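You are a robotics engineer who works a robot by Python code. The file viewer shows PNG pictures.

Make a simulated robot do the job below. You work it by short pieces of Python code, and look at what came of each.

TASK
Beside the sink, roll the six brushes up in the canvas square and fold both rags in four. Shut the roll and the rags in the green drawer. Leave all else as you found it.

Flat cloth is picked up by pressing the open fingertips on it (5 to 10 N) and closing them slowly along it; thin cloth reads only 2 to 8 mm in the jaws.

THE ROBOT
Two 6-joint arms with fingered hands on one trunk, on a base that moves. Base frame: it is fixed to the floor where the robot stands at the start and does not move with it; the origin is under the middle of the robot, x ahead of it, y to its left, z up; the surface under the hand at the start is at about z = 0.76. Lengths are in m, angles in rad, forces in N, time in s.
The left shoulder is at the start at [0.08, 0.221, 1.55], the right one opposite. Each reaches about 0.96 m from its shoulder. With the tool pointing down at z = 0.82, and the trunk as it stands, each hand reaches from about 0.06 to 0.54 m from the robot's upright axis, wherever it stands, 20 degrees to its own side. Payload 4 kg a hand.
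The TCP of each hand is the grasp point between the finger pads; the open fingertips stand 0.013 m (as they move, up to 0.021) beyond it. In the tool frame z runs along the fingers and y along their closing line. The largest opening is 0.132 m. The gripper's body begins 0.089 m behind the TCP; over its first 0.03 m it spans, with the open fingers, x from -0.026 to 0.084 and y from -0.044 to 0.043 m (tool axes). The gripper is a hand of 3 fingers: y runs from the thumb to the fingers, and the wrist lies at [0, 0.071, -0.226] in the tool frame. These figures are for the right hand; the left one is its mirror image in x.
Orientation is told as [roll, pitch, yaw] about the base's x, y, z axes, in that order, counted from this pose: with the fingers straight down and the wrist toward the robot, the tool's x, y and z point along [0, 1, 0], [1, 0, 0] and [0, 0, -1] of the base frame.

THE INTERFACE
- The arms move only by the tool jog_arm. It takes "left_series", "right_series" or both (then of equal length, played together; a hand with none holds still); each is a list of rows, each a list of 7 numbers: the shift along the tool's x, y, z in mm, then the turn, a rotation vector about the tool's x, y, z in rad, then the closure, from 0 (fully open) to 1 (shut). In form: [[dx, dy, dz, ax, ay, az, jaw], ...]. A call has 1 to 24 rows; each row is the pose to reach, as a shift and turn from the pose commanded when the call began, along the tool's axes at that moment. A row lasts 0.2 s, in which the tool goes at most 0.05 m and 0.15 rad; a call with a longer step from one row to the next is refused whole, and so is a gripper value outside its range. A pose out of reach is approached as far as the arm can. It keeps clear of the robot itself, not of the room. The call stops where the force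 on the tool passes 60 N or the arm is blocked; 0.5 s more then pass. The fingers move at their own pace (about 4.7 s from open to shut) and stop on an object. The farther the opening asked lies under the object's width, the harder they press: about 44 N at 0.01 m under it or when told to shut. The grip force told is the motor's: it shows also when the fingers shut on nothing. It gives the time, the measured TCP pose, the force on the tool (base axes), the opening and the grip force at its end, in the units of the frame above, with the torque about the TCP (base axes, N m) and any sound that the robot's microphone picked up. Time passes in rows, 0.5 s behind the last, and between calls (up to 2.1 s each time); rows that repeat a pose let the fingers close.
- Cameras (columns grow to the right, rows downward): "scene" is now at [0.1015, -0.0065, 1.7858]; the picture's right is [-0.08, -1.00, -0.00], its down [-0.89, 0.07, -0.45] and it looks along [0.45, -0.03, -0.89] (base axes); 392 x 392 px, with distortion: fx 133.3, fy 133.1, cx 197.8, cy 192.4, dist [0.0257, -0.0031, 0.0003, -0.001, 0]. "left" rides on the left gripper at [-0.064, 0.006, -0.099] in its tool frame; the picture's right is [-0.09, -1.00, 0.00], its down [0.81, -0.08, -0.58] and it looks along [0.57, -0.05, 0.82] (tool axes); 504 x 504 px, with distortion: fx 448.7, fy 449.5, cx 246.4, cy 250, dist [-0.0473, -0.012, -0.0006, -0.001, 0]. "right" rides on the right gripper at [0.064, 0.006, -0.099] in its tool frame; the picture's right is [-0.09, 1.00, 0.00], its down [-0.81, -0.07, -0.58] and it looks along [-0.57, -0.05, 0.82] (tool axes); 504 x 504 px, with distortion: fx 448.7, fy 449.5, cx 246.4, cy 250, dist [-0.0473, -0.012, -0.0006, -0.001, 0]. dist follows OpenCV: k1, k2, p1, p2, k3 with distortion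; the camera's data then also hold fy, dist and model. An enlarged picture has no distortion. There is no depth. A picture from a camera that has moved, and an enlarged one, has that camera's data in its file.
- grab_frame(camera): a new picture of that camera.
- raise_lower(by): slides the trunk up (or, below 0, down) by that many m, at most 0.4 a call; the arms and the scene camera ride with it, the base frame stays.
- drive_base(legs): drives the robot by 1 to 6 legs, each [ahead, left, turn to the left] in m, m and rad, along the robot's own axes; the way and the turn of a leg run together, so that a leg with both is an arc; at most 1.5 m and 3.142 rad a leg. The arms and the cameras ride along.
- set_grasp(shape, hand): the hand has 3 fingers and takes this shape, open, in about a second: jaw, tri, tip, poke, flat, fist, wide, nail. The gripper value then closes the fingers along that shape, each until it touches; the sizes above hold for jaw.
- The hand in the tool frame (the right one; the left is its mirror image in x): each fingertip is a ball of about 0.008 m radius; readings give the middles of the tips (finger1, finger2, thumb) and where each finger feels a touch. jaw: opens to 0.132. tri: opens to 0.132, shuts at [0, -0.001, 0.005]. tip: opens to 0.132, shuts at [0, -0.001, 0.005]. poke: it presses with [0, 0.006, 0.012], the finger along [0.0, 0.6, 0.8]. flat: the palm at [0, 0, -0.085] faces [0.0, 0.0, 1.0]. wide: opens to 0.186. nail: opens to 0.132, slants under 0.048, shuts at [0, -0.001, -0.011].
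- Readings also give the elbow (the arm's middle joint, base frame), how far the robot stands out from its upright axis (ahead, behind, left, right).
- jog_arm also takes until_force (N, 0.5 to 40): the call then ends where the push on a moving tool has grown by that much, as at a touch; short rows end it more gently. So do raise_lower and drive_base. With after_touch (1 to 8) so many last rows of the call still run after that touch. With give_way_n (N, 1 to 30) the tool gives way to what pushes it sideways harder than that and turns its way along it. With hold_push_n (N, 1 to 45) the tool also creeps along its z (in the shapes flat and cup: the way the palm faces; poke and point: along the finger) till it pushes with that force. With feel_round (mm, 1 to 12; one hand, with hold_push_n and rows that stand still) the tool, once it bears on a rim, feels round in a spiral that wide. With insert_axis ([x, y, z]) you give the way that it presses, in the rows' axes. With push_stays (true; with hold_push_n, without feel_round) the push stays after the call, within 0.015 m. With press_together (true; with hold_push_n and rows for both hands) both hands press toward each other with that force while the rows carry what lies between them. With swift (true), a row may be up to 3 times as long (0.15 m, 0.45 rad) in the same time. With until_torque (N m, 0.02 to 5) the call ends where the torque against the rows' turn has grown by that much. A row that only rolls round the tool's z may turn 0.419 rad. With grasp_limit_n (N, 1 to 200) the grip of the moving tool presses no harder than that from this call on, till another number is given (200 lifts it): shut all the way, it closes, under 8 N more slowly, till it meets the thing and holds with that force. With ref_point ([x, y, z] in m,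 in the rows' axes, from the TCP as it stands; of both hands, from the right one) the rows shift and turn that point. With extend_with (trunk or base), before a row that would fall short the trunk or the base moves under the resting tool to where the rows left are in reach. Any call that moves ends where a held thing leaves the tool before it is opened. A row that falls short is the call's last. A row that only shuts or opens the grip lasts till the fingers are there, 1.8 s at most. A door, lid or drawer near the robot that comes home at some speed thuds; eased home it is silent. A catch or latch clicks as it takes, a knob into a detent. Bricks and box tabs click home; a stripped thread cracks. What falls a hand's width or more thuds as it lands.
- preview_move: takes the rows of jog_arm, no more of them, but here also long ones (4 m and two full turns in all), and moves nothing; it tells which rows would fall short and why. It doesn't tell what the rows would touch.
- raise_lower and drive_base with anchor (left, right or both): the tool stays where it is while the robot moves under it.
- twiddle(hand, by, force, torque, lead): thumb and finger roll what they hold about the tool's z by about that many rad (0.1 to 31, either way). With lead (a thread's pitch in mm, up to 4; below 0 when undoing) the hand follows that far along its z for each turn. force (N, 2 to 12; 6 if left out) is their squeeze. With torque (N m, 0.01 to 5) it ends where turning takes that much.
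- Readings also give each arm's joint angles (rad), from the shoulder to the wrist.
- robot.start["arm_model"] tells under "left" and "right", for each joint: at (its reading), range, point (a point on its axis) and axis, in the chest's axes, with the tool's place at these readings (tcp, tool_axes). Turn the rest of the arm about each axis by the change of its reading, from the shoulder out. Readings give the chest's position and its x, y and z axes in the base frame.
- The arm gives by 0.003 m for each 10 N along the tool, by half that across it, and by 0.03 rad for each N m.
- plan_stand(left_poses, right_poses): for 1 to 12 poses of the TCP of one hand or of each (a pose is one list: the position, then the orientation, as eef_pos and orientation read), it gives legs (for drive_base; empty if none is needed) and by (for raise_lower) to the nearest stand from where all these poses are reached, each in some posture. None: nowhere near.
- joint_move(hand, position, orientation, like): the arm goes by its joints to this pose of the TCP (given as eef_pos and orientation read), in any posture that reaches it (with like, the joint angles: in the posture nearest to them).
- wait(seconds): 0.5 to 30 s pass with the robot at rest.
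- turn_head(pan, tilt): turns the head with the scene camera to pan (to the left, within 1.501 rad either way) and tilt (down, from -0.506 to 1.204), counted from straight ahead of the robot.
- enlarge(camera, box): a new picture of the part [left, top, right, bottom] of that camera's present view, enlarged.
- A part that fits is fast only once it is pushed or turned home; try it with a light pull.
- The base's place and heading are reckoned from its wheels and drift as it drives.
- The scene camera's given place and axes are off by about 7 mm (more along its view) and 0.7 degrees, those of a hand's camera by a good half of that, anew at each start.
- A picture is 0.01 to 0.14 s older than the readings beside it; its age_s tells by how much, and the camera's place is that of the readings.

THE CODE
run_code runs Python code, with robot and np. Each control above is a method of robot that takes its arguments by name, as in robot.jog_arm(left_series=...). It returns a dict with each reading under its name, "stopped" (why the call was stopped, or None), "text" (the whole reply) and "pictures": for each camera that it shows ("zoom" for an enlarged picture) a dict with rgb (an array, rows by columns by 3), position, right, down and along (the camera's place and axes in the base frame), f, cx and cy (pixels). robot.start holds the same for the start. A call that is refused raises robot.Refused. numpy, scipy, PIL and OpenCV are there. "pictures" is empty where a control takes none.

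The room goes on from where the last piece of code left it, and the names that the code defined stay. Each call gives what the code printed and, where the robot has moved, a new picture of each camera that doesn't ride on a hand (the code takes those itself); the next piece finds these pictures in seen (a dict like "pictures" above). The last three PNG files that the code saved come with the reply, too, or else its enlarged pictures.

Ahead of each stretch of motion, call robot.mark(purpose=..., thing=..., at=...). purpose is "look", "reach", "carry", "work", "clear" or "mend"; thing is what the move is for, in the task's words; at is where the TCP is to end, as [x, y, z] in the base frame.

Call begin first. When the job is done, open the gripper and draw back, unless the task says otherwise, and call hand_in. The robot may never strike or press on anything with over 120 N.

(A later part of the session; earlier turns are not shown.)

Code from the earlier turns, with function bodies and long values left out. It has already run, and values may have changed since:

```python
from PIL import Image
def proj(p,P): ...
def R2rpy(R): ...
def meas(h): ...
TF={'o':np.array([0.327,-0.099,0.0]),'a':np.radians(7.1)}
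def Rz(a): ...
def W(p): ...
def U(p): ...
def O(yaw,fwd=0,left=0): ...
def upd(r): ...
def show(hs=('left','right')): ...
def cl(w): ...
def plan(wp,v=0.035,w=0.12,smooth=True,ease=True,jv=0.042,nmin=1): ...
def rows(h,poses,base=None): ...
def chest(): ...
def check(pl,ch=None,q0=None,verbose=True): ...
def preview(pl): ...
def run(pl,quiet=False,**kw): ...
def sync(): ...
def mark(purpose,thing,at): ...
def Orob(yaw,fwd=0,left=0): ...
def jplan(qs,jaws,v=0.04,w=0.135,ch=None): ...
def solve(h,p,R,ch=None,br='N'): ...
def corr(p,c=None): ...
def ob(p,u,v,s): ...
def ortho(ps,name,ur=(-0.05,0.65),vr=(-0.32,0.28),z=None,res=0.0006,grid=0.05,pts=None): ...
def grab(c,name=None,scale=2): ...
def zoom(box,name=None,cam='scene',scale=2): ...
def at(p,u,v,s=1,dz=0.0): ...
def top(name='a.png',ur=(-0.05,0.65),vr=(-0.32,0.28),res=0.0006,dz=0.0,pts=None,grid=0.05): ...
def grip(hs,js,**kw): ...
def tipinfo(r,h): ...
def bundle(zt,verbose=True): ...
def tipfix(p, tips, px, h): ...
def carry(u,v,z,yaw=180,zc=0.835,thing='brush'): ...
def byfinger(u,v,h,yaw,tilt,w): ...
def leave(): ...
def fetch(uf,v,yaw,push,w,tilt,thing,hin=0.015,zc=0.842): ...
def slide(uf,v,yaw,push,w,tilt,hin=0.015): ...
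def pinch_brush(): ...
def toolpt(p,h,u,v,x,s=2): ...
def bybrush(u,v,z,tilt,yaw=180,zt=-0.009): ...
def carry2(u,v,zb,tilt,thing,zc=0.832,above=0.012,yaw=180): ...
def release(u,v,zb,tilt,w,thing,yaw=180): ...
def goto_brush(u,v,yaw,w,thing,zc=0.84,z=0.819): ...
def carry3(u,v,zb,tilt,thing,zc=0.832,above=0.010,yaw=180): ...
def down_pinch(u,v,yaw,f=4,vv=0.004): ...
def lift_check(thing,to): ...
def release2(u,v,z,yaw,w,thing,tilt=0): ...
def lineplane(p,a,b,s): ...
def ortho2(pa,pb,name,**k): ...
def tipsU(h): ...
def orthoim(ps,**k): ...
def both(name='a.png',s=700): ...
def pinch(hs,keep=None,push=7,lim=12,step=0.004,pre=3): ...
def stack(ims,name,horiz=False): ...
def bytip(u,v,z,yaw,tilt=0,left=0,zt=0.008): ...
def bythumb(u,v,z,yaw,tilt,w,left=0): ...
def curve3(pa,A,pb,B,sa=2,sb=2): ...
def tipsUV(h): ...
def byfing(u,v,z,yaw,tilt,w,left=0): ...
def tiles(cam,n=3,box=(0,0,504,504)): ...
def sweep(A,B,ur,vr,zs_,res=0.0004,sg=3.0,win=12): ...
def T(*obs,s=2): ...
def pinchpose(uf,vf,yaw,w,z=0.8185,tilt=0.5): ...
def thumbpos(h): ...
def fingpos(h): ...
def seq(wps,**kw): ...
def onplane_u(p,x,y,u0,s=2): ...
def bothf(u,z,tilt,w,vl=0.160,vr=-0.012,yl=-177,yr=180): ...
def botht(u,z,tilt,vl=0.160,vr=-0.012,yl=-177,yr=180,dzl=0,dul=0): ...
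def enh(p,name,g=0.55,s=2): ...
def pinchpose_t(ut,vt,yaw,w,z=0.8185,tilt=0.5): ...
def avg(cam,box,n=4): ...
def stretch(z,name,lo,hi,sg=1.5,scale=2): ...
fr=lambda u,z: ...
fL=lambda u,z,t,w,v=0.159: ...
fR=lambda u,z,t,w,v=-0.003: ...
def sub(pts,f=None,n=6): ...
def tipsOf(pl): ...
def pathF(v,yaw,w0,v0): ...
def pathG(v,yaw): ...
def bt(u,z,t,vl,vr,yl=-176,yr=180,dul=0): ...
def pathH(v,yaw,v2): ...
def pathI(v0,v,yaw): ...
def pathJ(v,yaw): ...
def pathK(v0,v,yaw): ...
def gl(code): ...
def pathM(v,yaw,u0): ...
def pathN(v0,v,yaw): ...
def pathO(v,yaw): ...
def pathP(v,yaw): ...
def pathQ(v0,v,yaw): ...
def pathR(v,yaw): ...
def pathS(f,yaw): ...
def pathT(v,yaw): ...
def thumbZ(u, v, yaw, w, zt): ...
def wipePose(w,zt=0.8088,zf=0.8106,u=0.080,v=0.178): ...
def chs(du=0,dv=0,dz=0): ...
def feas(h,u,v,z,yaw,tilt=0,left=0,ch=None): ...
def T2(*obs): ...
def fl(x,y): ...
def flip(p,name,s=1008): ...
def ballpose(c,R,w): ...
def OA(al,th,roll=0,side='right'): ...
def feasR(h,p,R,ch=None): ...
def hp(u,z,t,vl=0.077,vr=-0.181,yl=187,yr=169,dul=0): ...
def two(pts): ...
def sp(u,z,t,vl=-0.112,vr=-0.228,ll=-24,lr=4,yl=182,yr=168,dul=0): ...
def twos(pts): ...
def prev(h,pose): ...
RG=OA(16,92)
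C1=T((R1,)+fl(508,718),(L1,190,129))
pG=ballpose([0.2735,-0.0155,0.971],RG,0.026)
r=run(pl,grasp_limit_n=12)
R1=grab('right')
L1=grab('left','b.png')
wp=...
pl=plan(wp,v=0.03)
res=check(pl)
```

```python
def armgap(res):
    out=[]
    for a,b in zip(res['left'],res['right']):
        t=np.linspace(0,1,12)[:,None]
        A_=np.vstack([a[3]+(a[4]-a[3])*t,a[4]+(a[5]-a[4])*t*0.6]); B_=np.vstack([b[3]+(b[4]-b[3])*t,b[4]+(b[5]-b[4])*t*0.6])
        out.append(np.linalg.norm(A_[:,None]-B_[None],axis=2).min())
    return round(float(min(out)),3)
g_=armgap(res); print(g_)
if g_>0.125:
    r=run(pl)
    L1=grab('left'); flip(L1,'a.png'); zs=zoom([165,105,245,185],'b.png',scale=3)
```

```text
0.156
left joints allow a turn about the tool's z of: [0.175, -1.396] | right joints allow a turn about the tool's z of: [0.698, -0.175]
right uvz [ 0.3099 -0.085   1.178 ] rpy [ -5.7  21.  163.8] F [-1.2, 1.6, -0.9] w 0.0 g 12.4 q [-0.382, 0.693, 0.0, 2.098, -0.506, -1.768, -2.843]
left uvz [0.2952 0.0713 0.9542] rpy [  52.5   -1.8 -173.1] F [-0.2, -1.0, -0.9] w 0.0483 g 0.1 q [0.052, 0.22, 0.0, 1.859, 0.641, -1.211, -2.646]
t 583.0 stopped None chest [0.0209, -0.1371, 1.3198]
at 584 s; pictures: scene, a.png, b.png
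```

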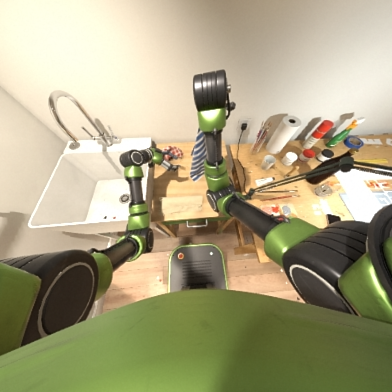

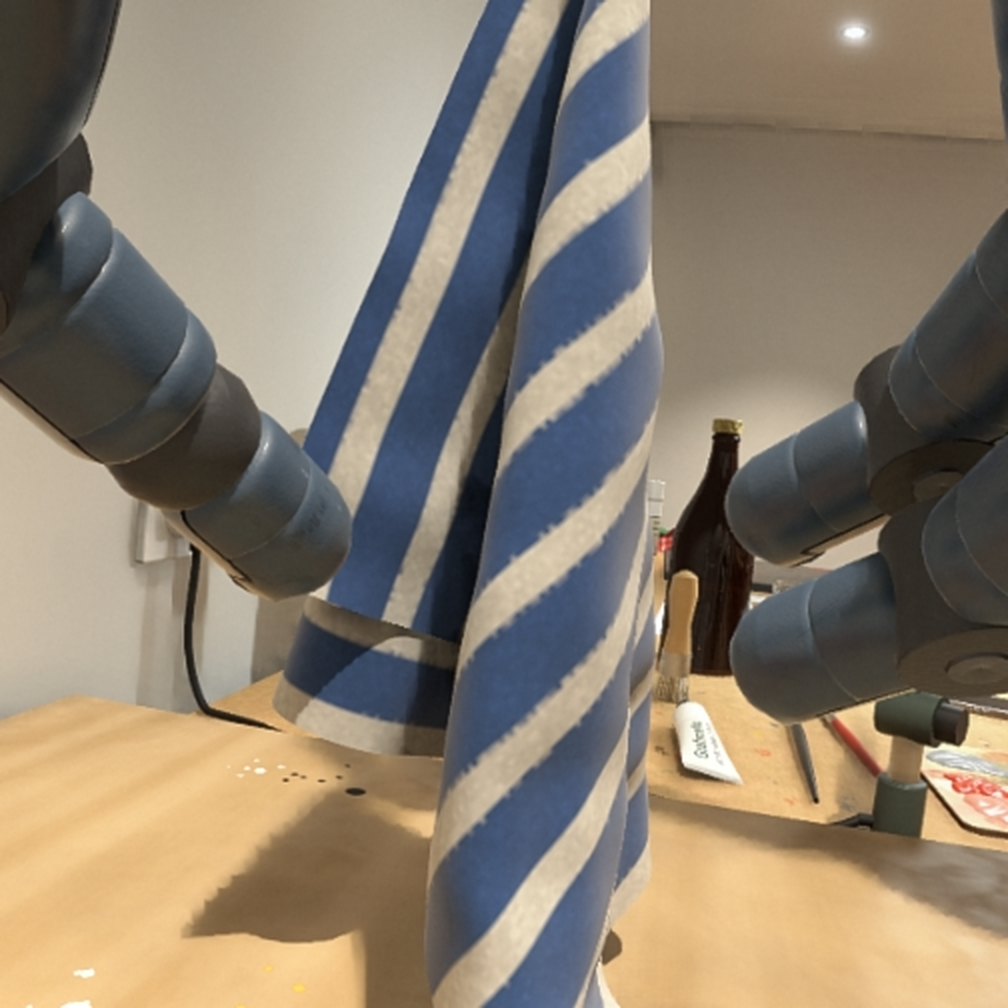

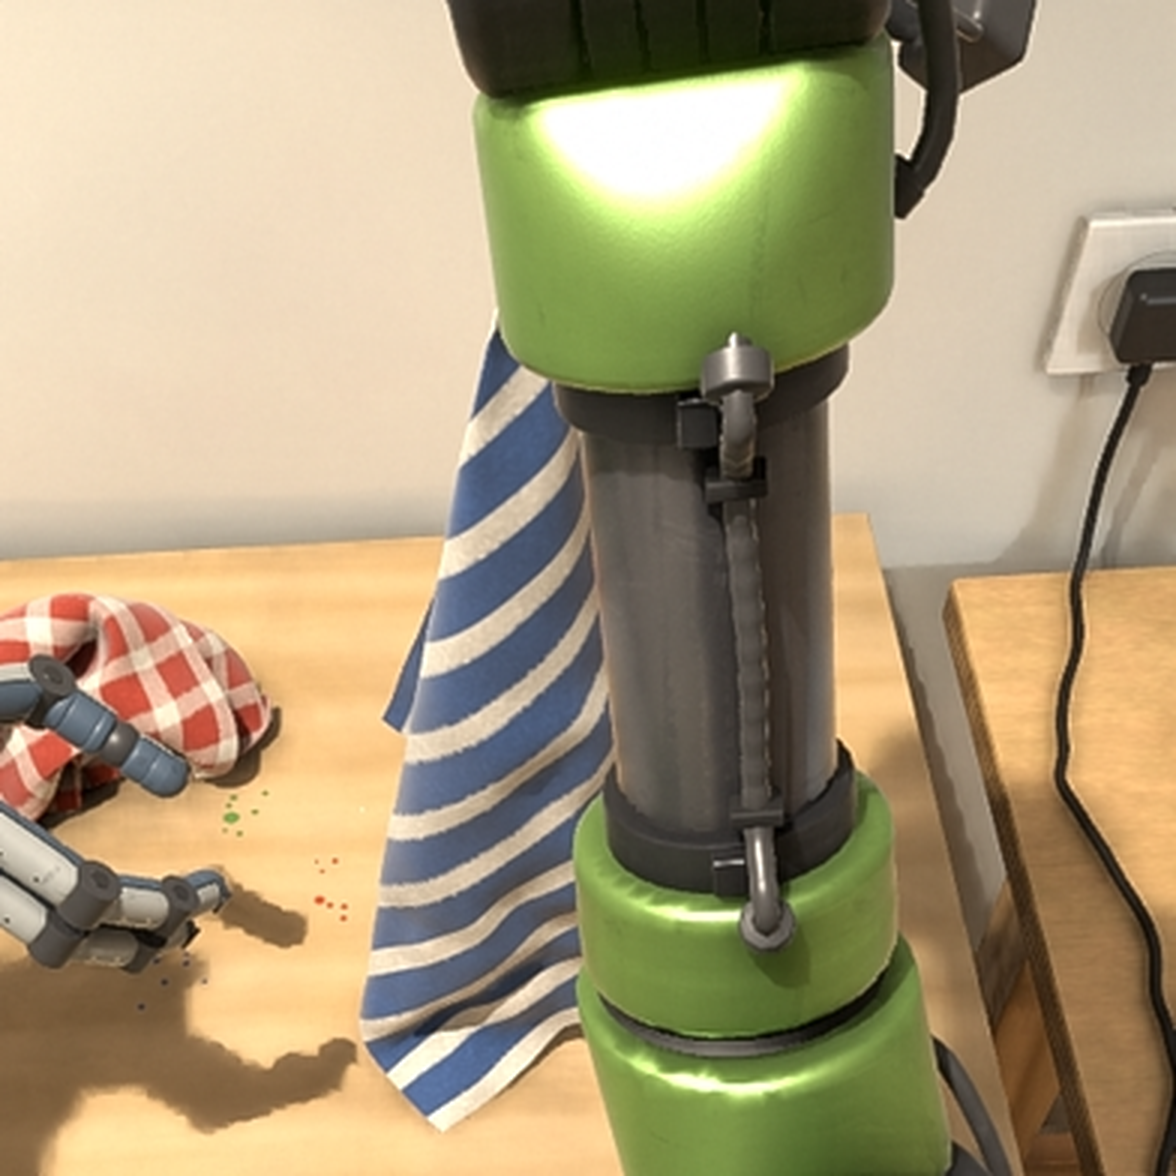

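```python
zs2=zoom([186,142,202,158],'a.png',scale=2)
for dz in (0.10,0.11,0.12,0.13):
    P=at(zs,383,719,3,dz); print(np.round(P,4),np.round(1007-proj(corr(L1),W(P))*2))
curve3(L1,[fl(305,445),fl(340,355),fl(380,260)],zs,[(383,719),(400,675),(415,640),(432,600),(450,555),(470,500)],2,3)
curve3(L1,[fl(310,596),fl(325,601)],zs,[(383,719),(403,733),(430,750)],2,3)
```

```text
[ 0.3969 -0.0117  0.9   ] [160. 686.]
[ 0.3877 -0.0116  0.91  ] [197. 652.]
[ 0.3785 -0.0114  0.92  ] [235. 616.]
[ 0.3693 -0.0113  0.93  ] [273. 580.]
(702, 562) [([0.3692, -0.0219, 0.9624], [406.0, 660.0], np.float64(0.0))]
(667, 652) [([0.3651, -0.0284, 0.9857], [422.0, 623.0], np.float64(0.0))]
(627, 747) [([0.3596, -0.035, 1.0114], [440.0, 581.0], np.float64(0.0))]
(697, 411) [([0.3636, -0.0207, 0.9257], [407.0, 736.0], np.float64(0.0)), ([0.3636, -0.0208, 0.9257], [407.0, 736.0], np.float64(0.0)), ([0.3636, -0.0208, 0.9257], [407.0, 736.0], np.float64(0.0))]
(682, 406) [([0.3612, -0.0248, 0.9243], [417.0, 742.0], np.float64(0.0)), ([0.3612, -0.0248, 0.9242], [418.0, 742.0], np.float64(0.0)), ([0.3612, -0.0249, 0.9242], [418.0, 742.0], np.float64(0.0))]
at 586 s; pictures: a.png
```

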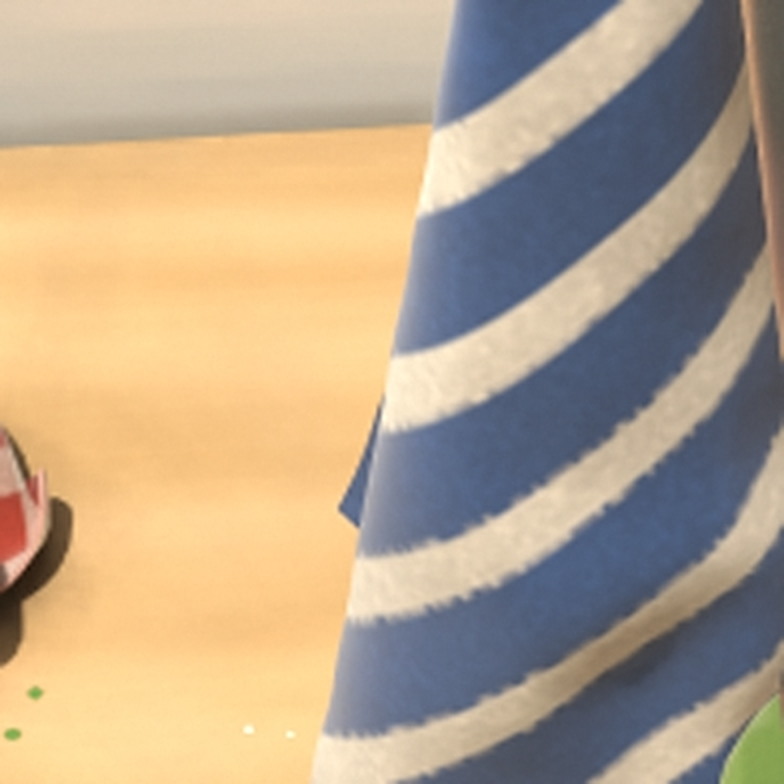

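```python
show()
L=grab('left'); flip(L,'a.png')
Sc=grab('scene','c.png',scale=2)
Z=zoom([150,95,270,215],'b.png')
print(L['position'], U(L['position']))
```

```text
left uvz [0.2952 0.0713 0.9542] rpy [  52.5   -1.8 -173.1] F [-0.2, -1.0, -0.9] w 0.0483 g 0.1 q [0.052, 0.22, 0.0, 1.859, 0.641, -1.211, -2.646]
right uvz [ 0.3099 -0.085   1.178 ] rpy [ -5.7  21.  163.8] F [-1.2, 1.6, -0.9] w 0.0 g 12.4 q [-0.382, 0.693, 0.0, 2.098, -0.506, -1.768, -2.843]
t 583.0 stopped None chest [0.0209, -0.1371, 1.3198]
[0.5774 0.1213 0.9643] [0.27570932 0.18766092 0.9643    ]
at 587 s; pictures: a.png, c.png, b.png
```

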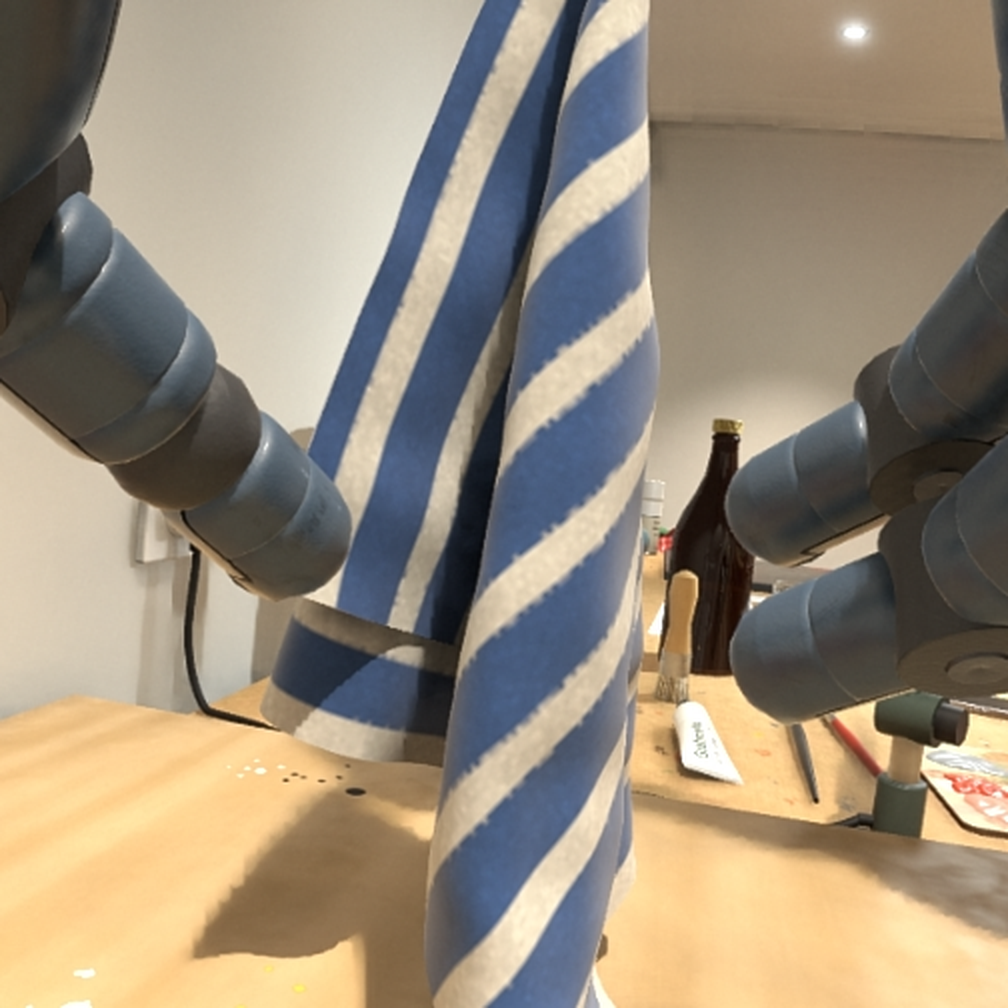

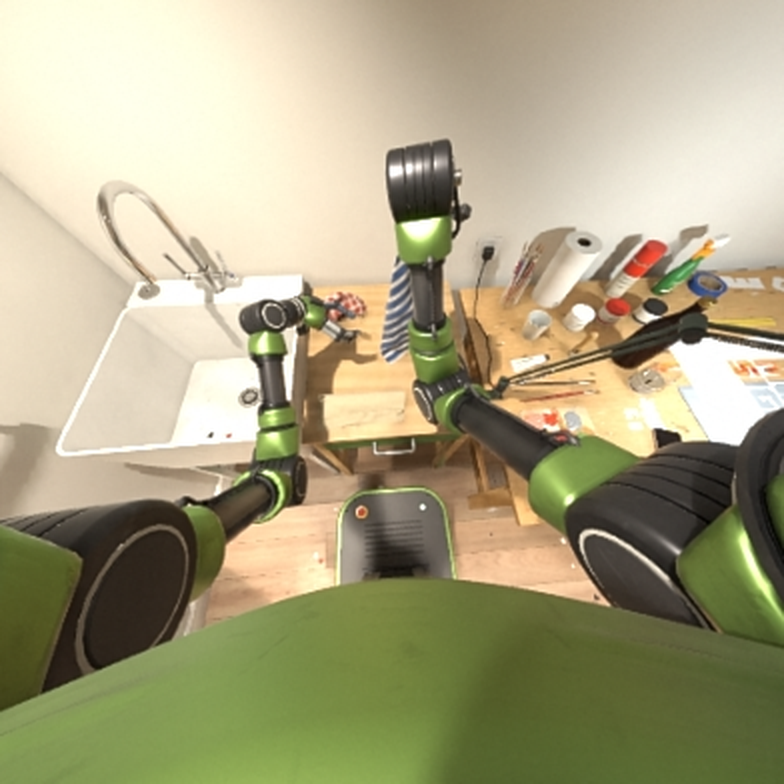

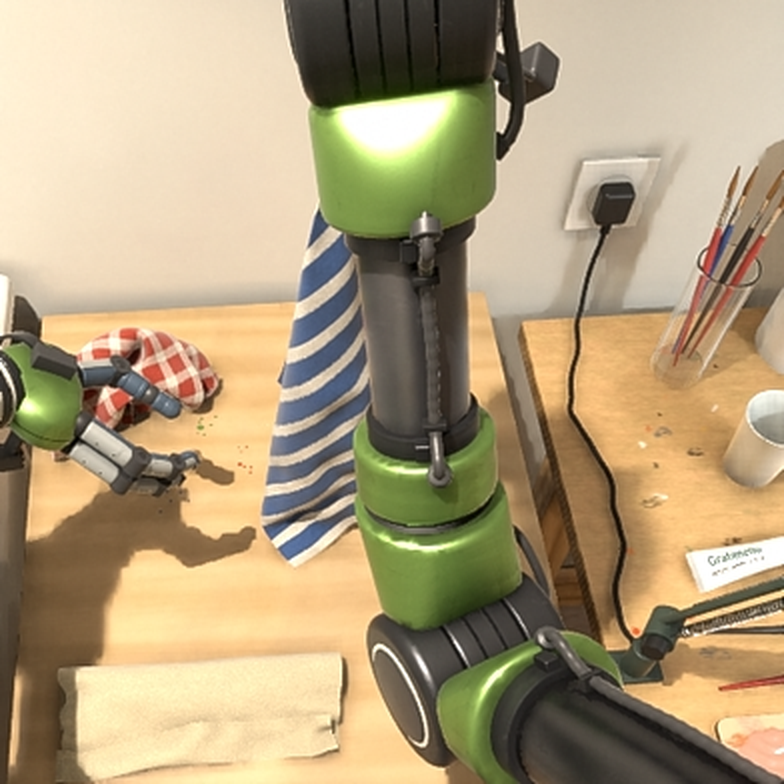

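```python
Z2=zoom([178,135,218,175],'b.png')
# left cam edge lines
e1=[(490,0),(440,115),(400,205),(360,320),(310,450)]
e2=[(460,648),(390,628),(338,608),(302,598)]
for X in [(0.371,-0.012,0.928),(0.369,-0.022,0.962),(0.365,-0.028,0.986),(0.364,-0.021,0.926)]:
    a=np.array(proj(corr(L),W(X))).ravel(); b=np.array(proj(corr(Z2),W(X))).ravel()
    print(X, np.round(1007-(a*2+.5)), np.round(b*2+.5))
```

```text
(0.371, -0.012, 0.928) [267. 587.] [258. 376.]
(0.369, -0.022, 0.962) [306. 447.] [287. 299.]
(0.365, -0.028, 0.986) [340. 354.] [307. 247.]
(0.364, -0.021, 0.926) [309. 595.] [288. 396.]
at 587 s; pictures: b.png
```

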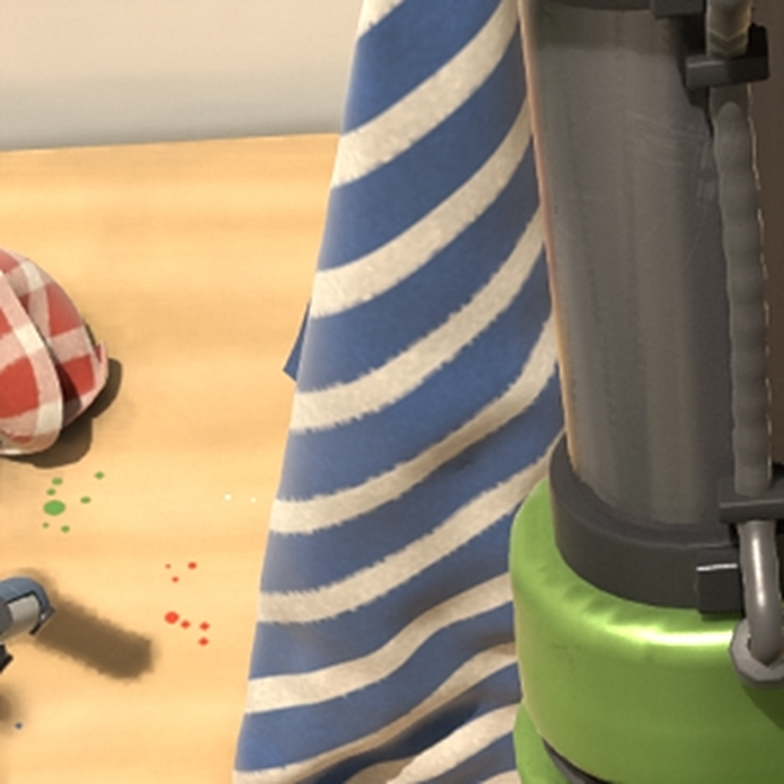

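```python
print(T2((L,*fl(260,586),2),(Z2,284,371,2)))
curve3(L,[fl(310,450),fl(285,520),fl(302,598)],Z2,[(308,303),(284,371),(298,382)])
for az in (-90,-100,-110,-120,-130):
  for th in (50,60,70):
    R=OA(az,th,side='left'); print(az,th,feasR('left',[0.362,-0.033,0.943],R), np.round(U(W([0,0,0])+R[:,1])-U(W([0,0,0])),2), end=' | ')
  print()
print(np.round(Rz(-TF['a'])@meas('left')[1],2))
print([np.round(t,3) for t in tipsU('left')])
```

```text
(array([ 0.3759, -0.02  ,  0.9258]), [[-1.5, -1.6], [-0.6, -1.8]])
(697, 557) []
(722, 487) [([0.3741, -0.025, 0.9431], [298.0, 331.0], np.float64(0.0))]
(705, 409) []
-90 50 (0.3, 1.5) [-1. -0.  0.] | -90 60 (0.24, 1.44) [-1. -0.  0.] | -90 70 (0.14, 1.37) [-1. -0.  0.] | 
-100 50 (0.1, 1.36) [-0.98  0.17  0.  ] | -100 60 (0.04, 1.29) [-0.98  0.17  0.  ] | -100 70 (-0.04, 1.19) [-0.98  0.17  0.  ] | 
-110 50 (-0.08, 1.21) [-0.94  0.34  0.  ] | -110 60 (-0.13, 1.1) [-0.94  0.34  0.  ] | -110 70 (-0.07, 0.96) [-0.94  0.34  0.  ] | 
-120 50 (-0.01, 1.01) [-0.87  0.5   0.  ] | -120 60 (0.04, 0.85) [-0.87  0.5   0.  ] | -120 70 (0.13, 0.62) [-0.87  0.5   0.  ] | 
-130 50 (0.18, 0.75) [-0.77  0.64  0.  ] | -130 60 (0.31, 0.4) [-0.77  0.64  0.  ] | -130 70 None [-0.77  0.64  0.  ] | 
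[[ 0.1  -0.99  0.08]
 [-0.6  -0.12 -0.79]
 [ 0.79  0.03 -0.61]]
[array([0.262, 0.07 , 0.942]), array([0.264, 0.055, 0.961]), array([0.329, 0.071, 0.951])]
at 587 s; pictures: none, as the robot has not moved
```

```python
Rg=OA(-90,61,side='left')
mark('reach','second corner of the blue rag',W([0.367,-0.036,0.944]))
pl=plan({'left':[ballpose([0.345,0.042,0.951],OA(-87,58,side='left'),0.045),ballpose([0.368,0.012,0.947],Rg,0.042)]},v=0.025)
res=check(pl); print(armgap(res) if len(res)==2 else '')
run(pl)
L=grab('left'); flip(L,'a.png'); Z2=zoom([172,130,222,180],'b.png')
```

```text
left 5 rows; maxerr 0.0000 bad [] maxdq 0.11 minmargin 0.17 qend [-0.01  0.43  0.    1.44  0.88 -1.03 -2.83] elbow zmin 0.97

left joints allow a turn about the tool's z of: [0.0, -1.92]
left uvz [0.3678 0.0169 0.948 ] rpy [ 60.9  -0.3 179.9] F [-0.9, -0.2, -1.0] w 0.0416 g 0.1 q [-0.007, 0.422, 0.0, 1.456, 0.876, -1.04, -2.824]
t 588.9 stopped None chest [0.0216, -0.1374, 1.3198]
at 589 s; pictures: scene, a.png, b.png
```

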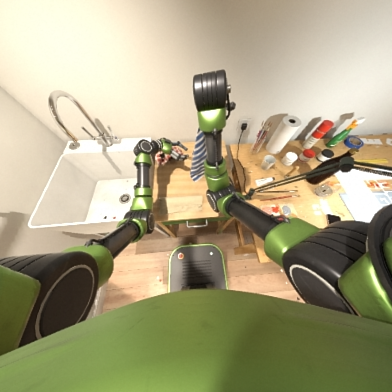

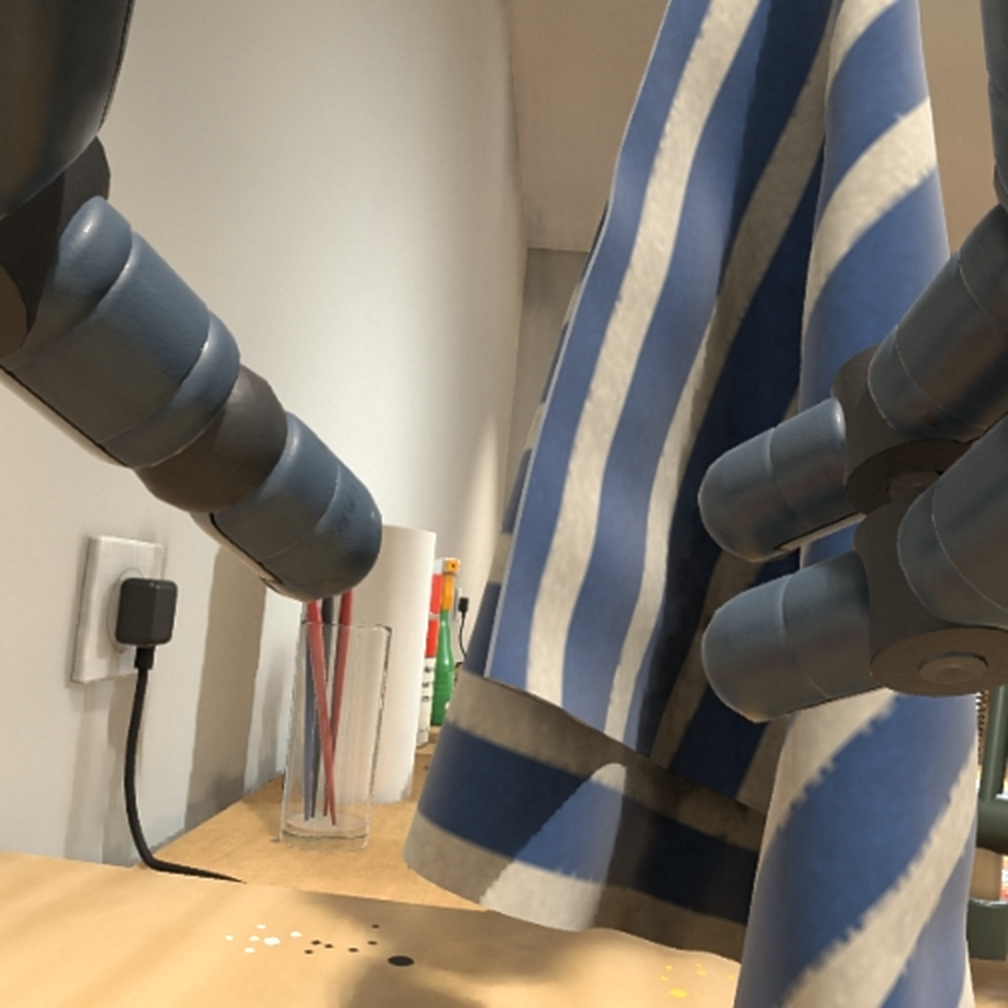

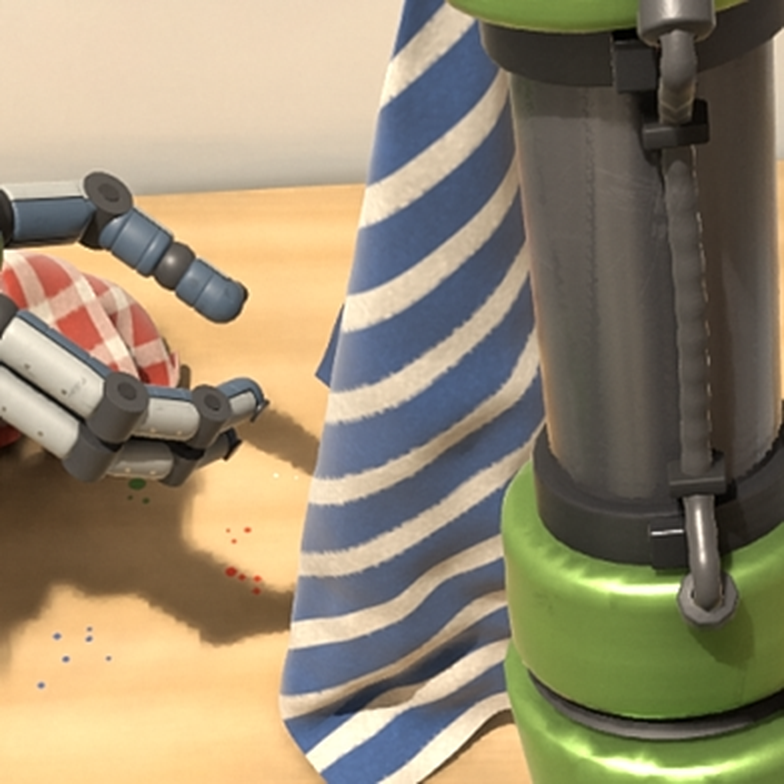

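```python
print(T2((L,*fl(487,676),2),(Z2,316,374,2)))
curve3(L,[fl(510,545),fl(500,600)],Z2,[(344,303),(316,374),(330,387)])
for X in [(0.367,-0.036,0.944),(0.37,-0.036,0.944),(0.373,-0.034,0.942)]:
    a=np.array(proj(corr(L),W(X))).ravel(); b=np.array(proj(corr(Z2),W(X))).ravel()
    print(X, np.round(1007-(a*2+.5)), np.round(b*2+.5))
for t in tipsU('left'):
    a=np.array(proj(corr(L),W(t))).ravel(); b=np.array(proj(corr(Z2),W(t))).ravel()
    print(np.round(t,4), np.round(1007-(a*2+.5)), np.round(b*2+.5))
```

```text
(array([ 0.3746, -0.0184,  0.9268]), [[-1.1, -1.3], [0.0, -0.8]])
(497, 462) [([0.3737, -0.0256, 0.9497], [333.0, 331.0], np.float64(0.1))]
(507, 407) [([0.3744, -0.0227, 0.9399], [326.0, 348.0], np.float64(0.1))]
(0.367, -0.036, 0.944) [546. 582.] [362. 353.]
(0.37, -0.036, 0.944) [530. 580.] [362. 347.]
(0.373, -0.034, 0.942) [513. 589.] [356. 345.]
[0.3387 0.0186 0.9355] [758. 663.] [223. 435.]
[0.3393 0.0068 0.9566] [746. 504.] [251. 393.]
[0.3973 0.0134 0.9456] [317. 543.] [228. 298.]
at 589 s; pictures: none, as the robot has not moved
```

```python
pl=plan({'left':[ballpose([0.369,-0.015,0.9435],Rg,0.036),ballpose([0.368,-0.038,0.942],Rg,0.026)]},v=0.018)
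res=check(pl)
run(pl)
L=grab('left'); flip(L,'a.png'); Z2=zoom([172,130,222,180],'b.png')
```

```text
left 5 rows; maxerr 0.0002 bad [] maxdq 0.03 minmargin 0.18 qend [-0.1   0.43  0.    1.42  0.82 -0.95 -2.77] elbow zmin 0.99
left joints allow a turn about the tool's z of: [0.0, -2.094]
left uvz [ 0.3681 -0.0331  0.9429] rpy [ 61.    0.2 180. ] F [-1.3, -1.2, -1.0] w 0.025 g 0.1 q [-0.101, 0.424, 0.0, 1.433, 0.824, -0.955, -2.777]
t 590.4 stopped None chest [0.0214, -0.1374, 1.3198]
at 591 s; pictures: scene, a.png, b.png
```

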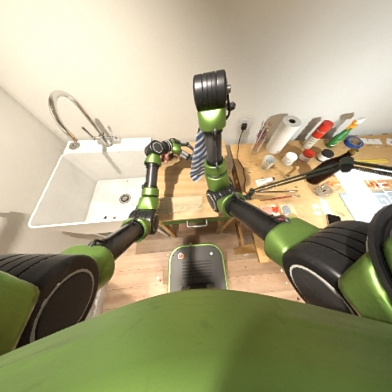

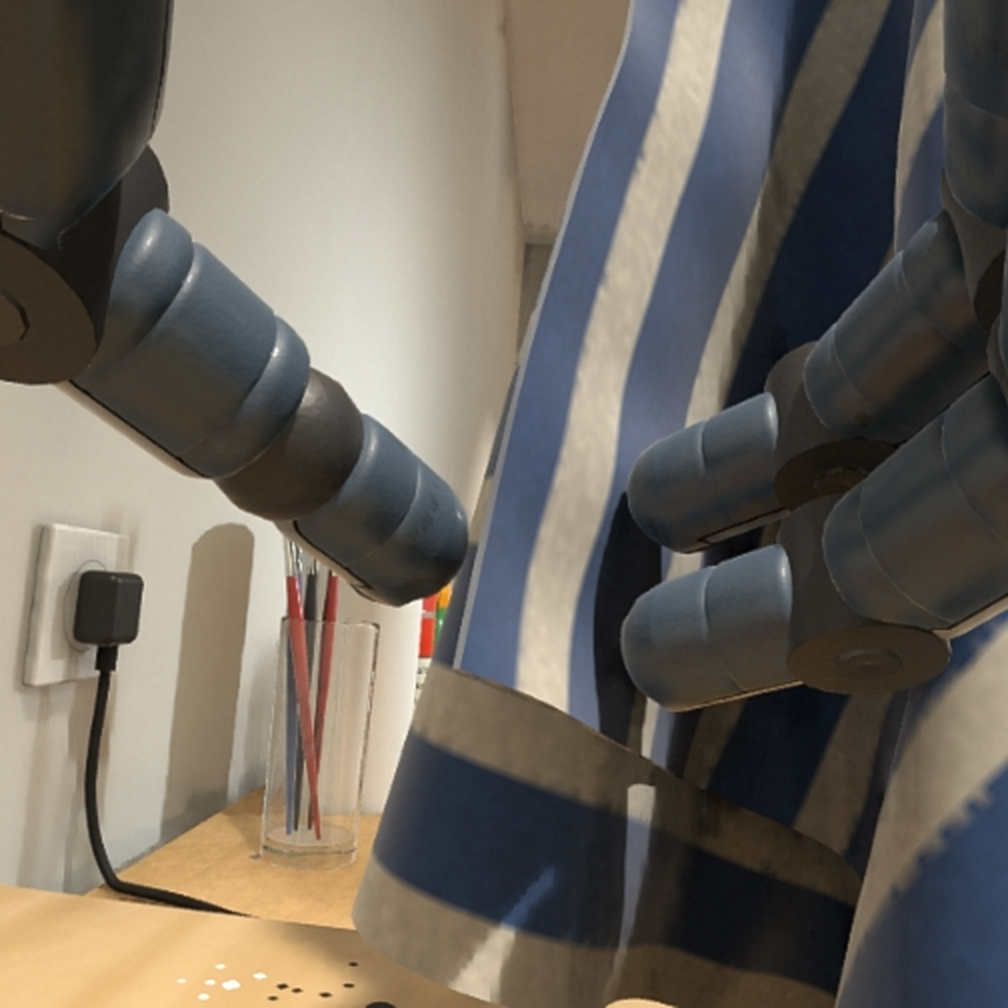

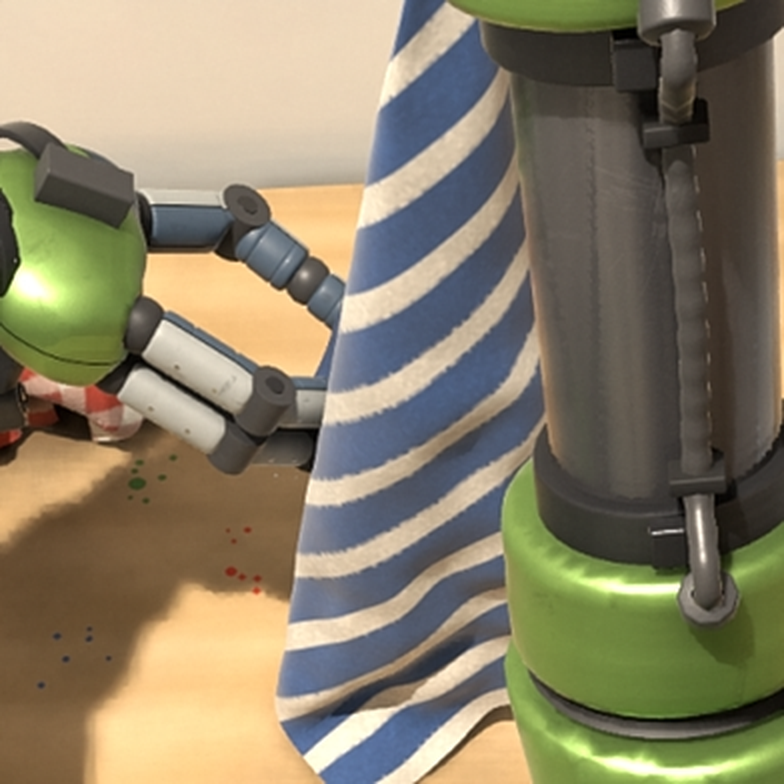

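```python
r=grip('left',[1.0,1.0],grasp_limit_n=12); tipinfo(r,'left')
L=grab('left'); flip(L,'a.png'); Rr=grab('right'); flip(Rr,'b.png')
```

```text
left joints allow a turn about the tool's z of: [0.0, -2.094]
left uvz [ 0.3682 -0.0329  0.943 ] rpy [ 61.    0.2 180. ] F [-1.3, -1.2, -0.9] w 0.0 g 11.5 q [-0.101, 0.424, 0.0, 1.433, 0.824, -0.955, -2.777]
t 592.9 stopped None chest [0.0214, -0.1374, 1.3198]
left tips z-ZT [0.13, 0.1504, 0.1408] tool [[-0.0118, 0.0047, 0.0055], [0.0118, 0.0058, 0.0059], [0.0004, -0.0037, 0.0053]] touch None meanF [-1.2, -1.22, -0.96]
at 593 s; pictures: scene, a.png, b.png
```

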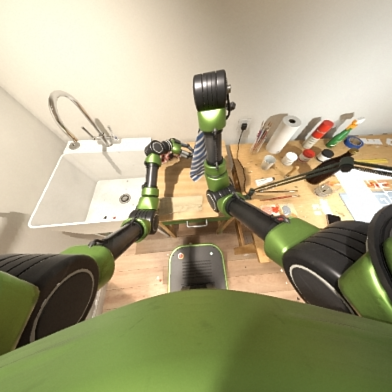

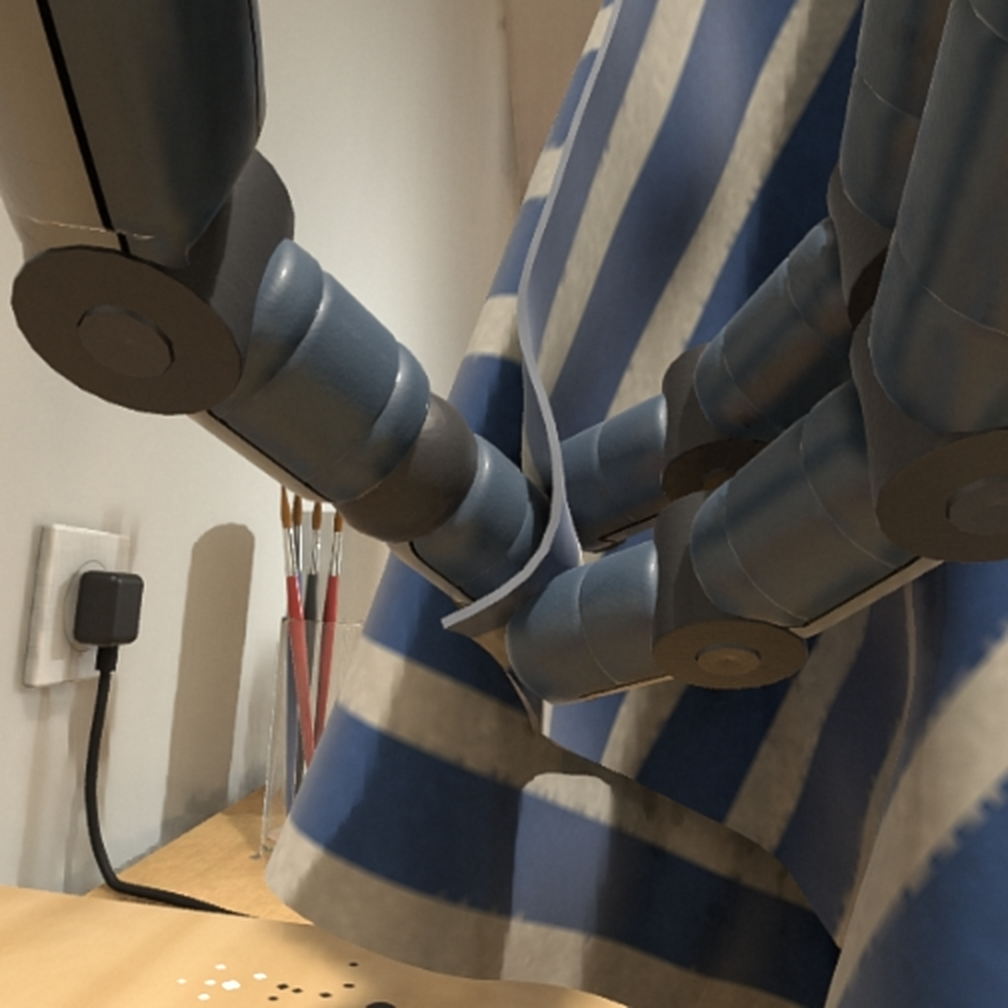

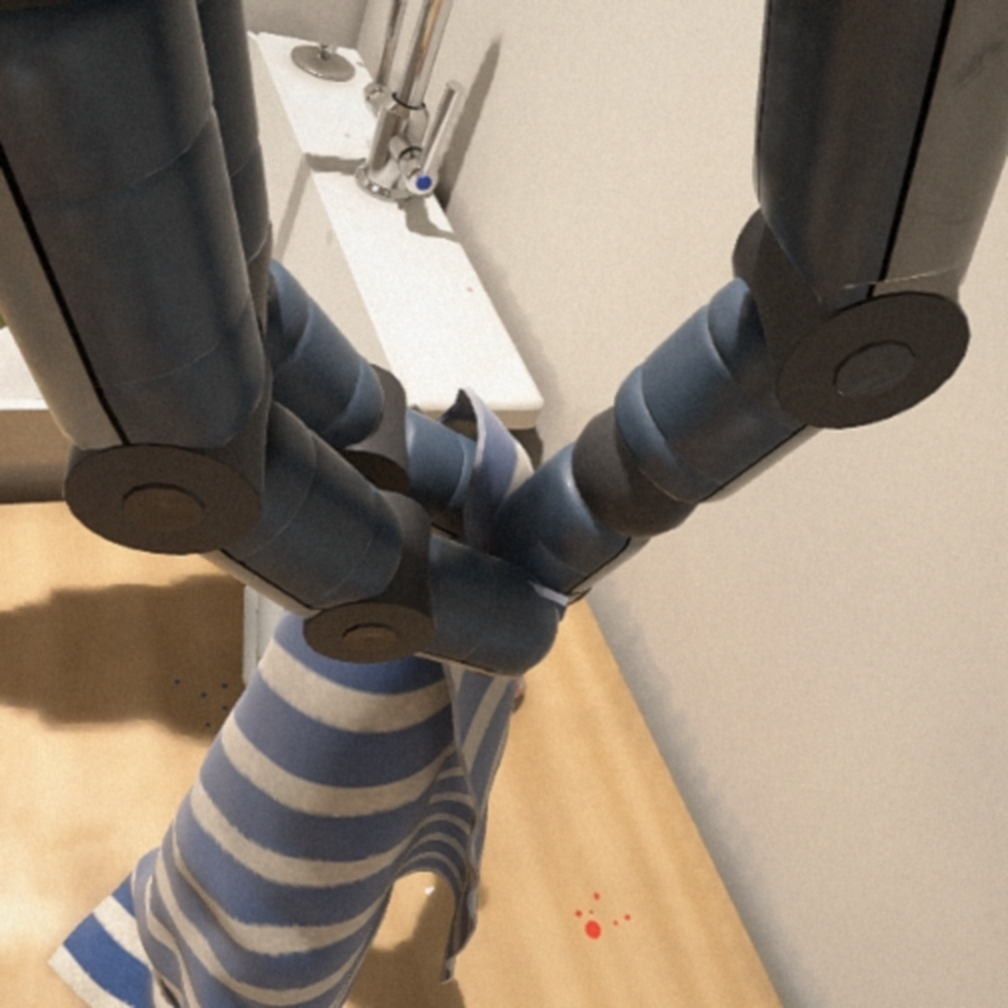

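```python
wp={'left':[(W([0.352,0.02,0.99]),O(185,8,-42),1.0),(W([0.29,0.074,1.075]),O(188,20,-14),1.0),(W([0.235,0.092,1.11]),O(188,25),1.0)],
    'right':[(W([0.298,-0.105,1.175]),O(166,23),1.0),(W([0.262,-0.145,1.14]),O(167,24),1.0),(W([0.235,-0.163,1.11]),O(168,25),1.0)]}
pl=plan(wp,v=0.025,w=0.10); res=check(pl); print(armgap(res))
print([round(float(np.linalg.norm(a[0]-b[0])),3) for a,b in zip(pl['left'],pl['right'])])
print(preview(pl))
```

```text
left 13 rows; maxerr 0.0000 bad [] maxdq 0.13 minmargin 0.12 qend [-0.42  0.37  0.    2.38 -0.47 -1.66 -2.88] elbow zmin 0.98
right 13 rows; maxerr 0.0002 bad [] maxdq 0.05 minmargin 0.09 qend [-0.23  0.34  0.    2.44 -0.34 -1.67 -2.91] elbow zmin 0.98
min wrist dist 0.230
0.23
[0.245, 0.239, 0.235, 0.23, 0.227, 0.223, 0.222, 0.223, 0.227, 0.233, 0.241, 0.25, 0.255]
every row is in reach
left fingertips at the last pose, as now bent (base frame): [[0.544, 0.033, 1.101], [0.549, 0.009, 1.102], [0.554, 0.023, 1.106]]
right fingertips at the last pose, as now bent (base frame): [[0.579, -0.244, 1.102], [0.579, -0.22, 1.101], [0.586, -0.233, 1.106]]
{'stopped': None, 'text': 'every row is in reach\nleft fingertips at the last pose, as now bent (base frame): [[0.544, 0.033, 1.101], [0.549, 0.009, 1.102], [0.554, 0.023, 1.106]]\nright fingertips at the last pose, as now bent (base frame): [[0.579, -0.244, 1.102], [0.579, -0.22, 1.101], [0.586, -0.233, 1.106]]', 'every row is in reach': '', 'left fingertips at the last pose, as now bent (base frame)': [[0.544, 0.033, 1.101], [0.549, 0.009, 1.102], [0.554, 0.023, 1.106]], 'right fingertips at the last pose, as now bent (base frame)': [[0.579, -0.244, 1.102], [0.579, -0.22, 1.101], [0.586, -0.233, 1.106]], 'pictures': {}}
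at 593 s; pictures: scene
```

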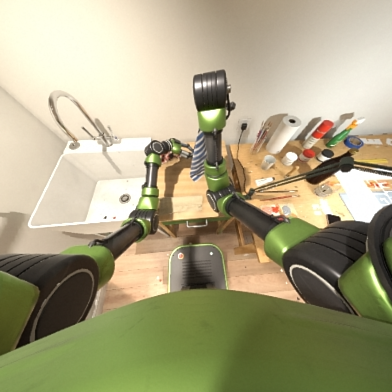

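```python
mark('work','blue rag: spread it by two corners',W([0.235,0.092,1.11]))
run(pl)
L,Rr=grab('left'),grab('right'); flip(L,'a.png'); flip(Rr,'c.png'); Z=zoom([135,95,255,215],'b.png')
```

```text
left joints allow a turn about the tool's z of: [0.0, -0.873] | right joints allow a turn about the tool's z of: [0.873, 0.0]
left uvz [0.2353 0.0932 1.1094] rpy [   3.8   24.8 -171.3] F [0.8, 0.6, 0.2] w 0.0 g 11.6 q [-0.415, 0.363, 0.0, 2.391, -0.466, -1.665, -2.887]
right uvz [ 0.2348 -0.1639  1.1079] rpy [ -5.3  24.1 166.7] F [-0.8, 1.8, 0.0] w 0.0 g 11.8 q [-0.239, 0.339, 0.0, 2.443, -0.349, -1.679, -2.913]
t 596.4 stopped None chest [0.0207, -0.1379, 1.3198]
at 598 s; pictures: scene, a.png, c.png, b.png
```

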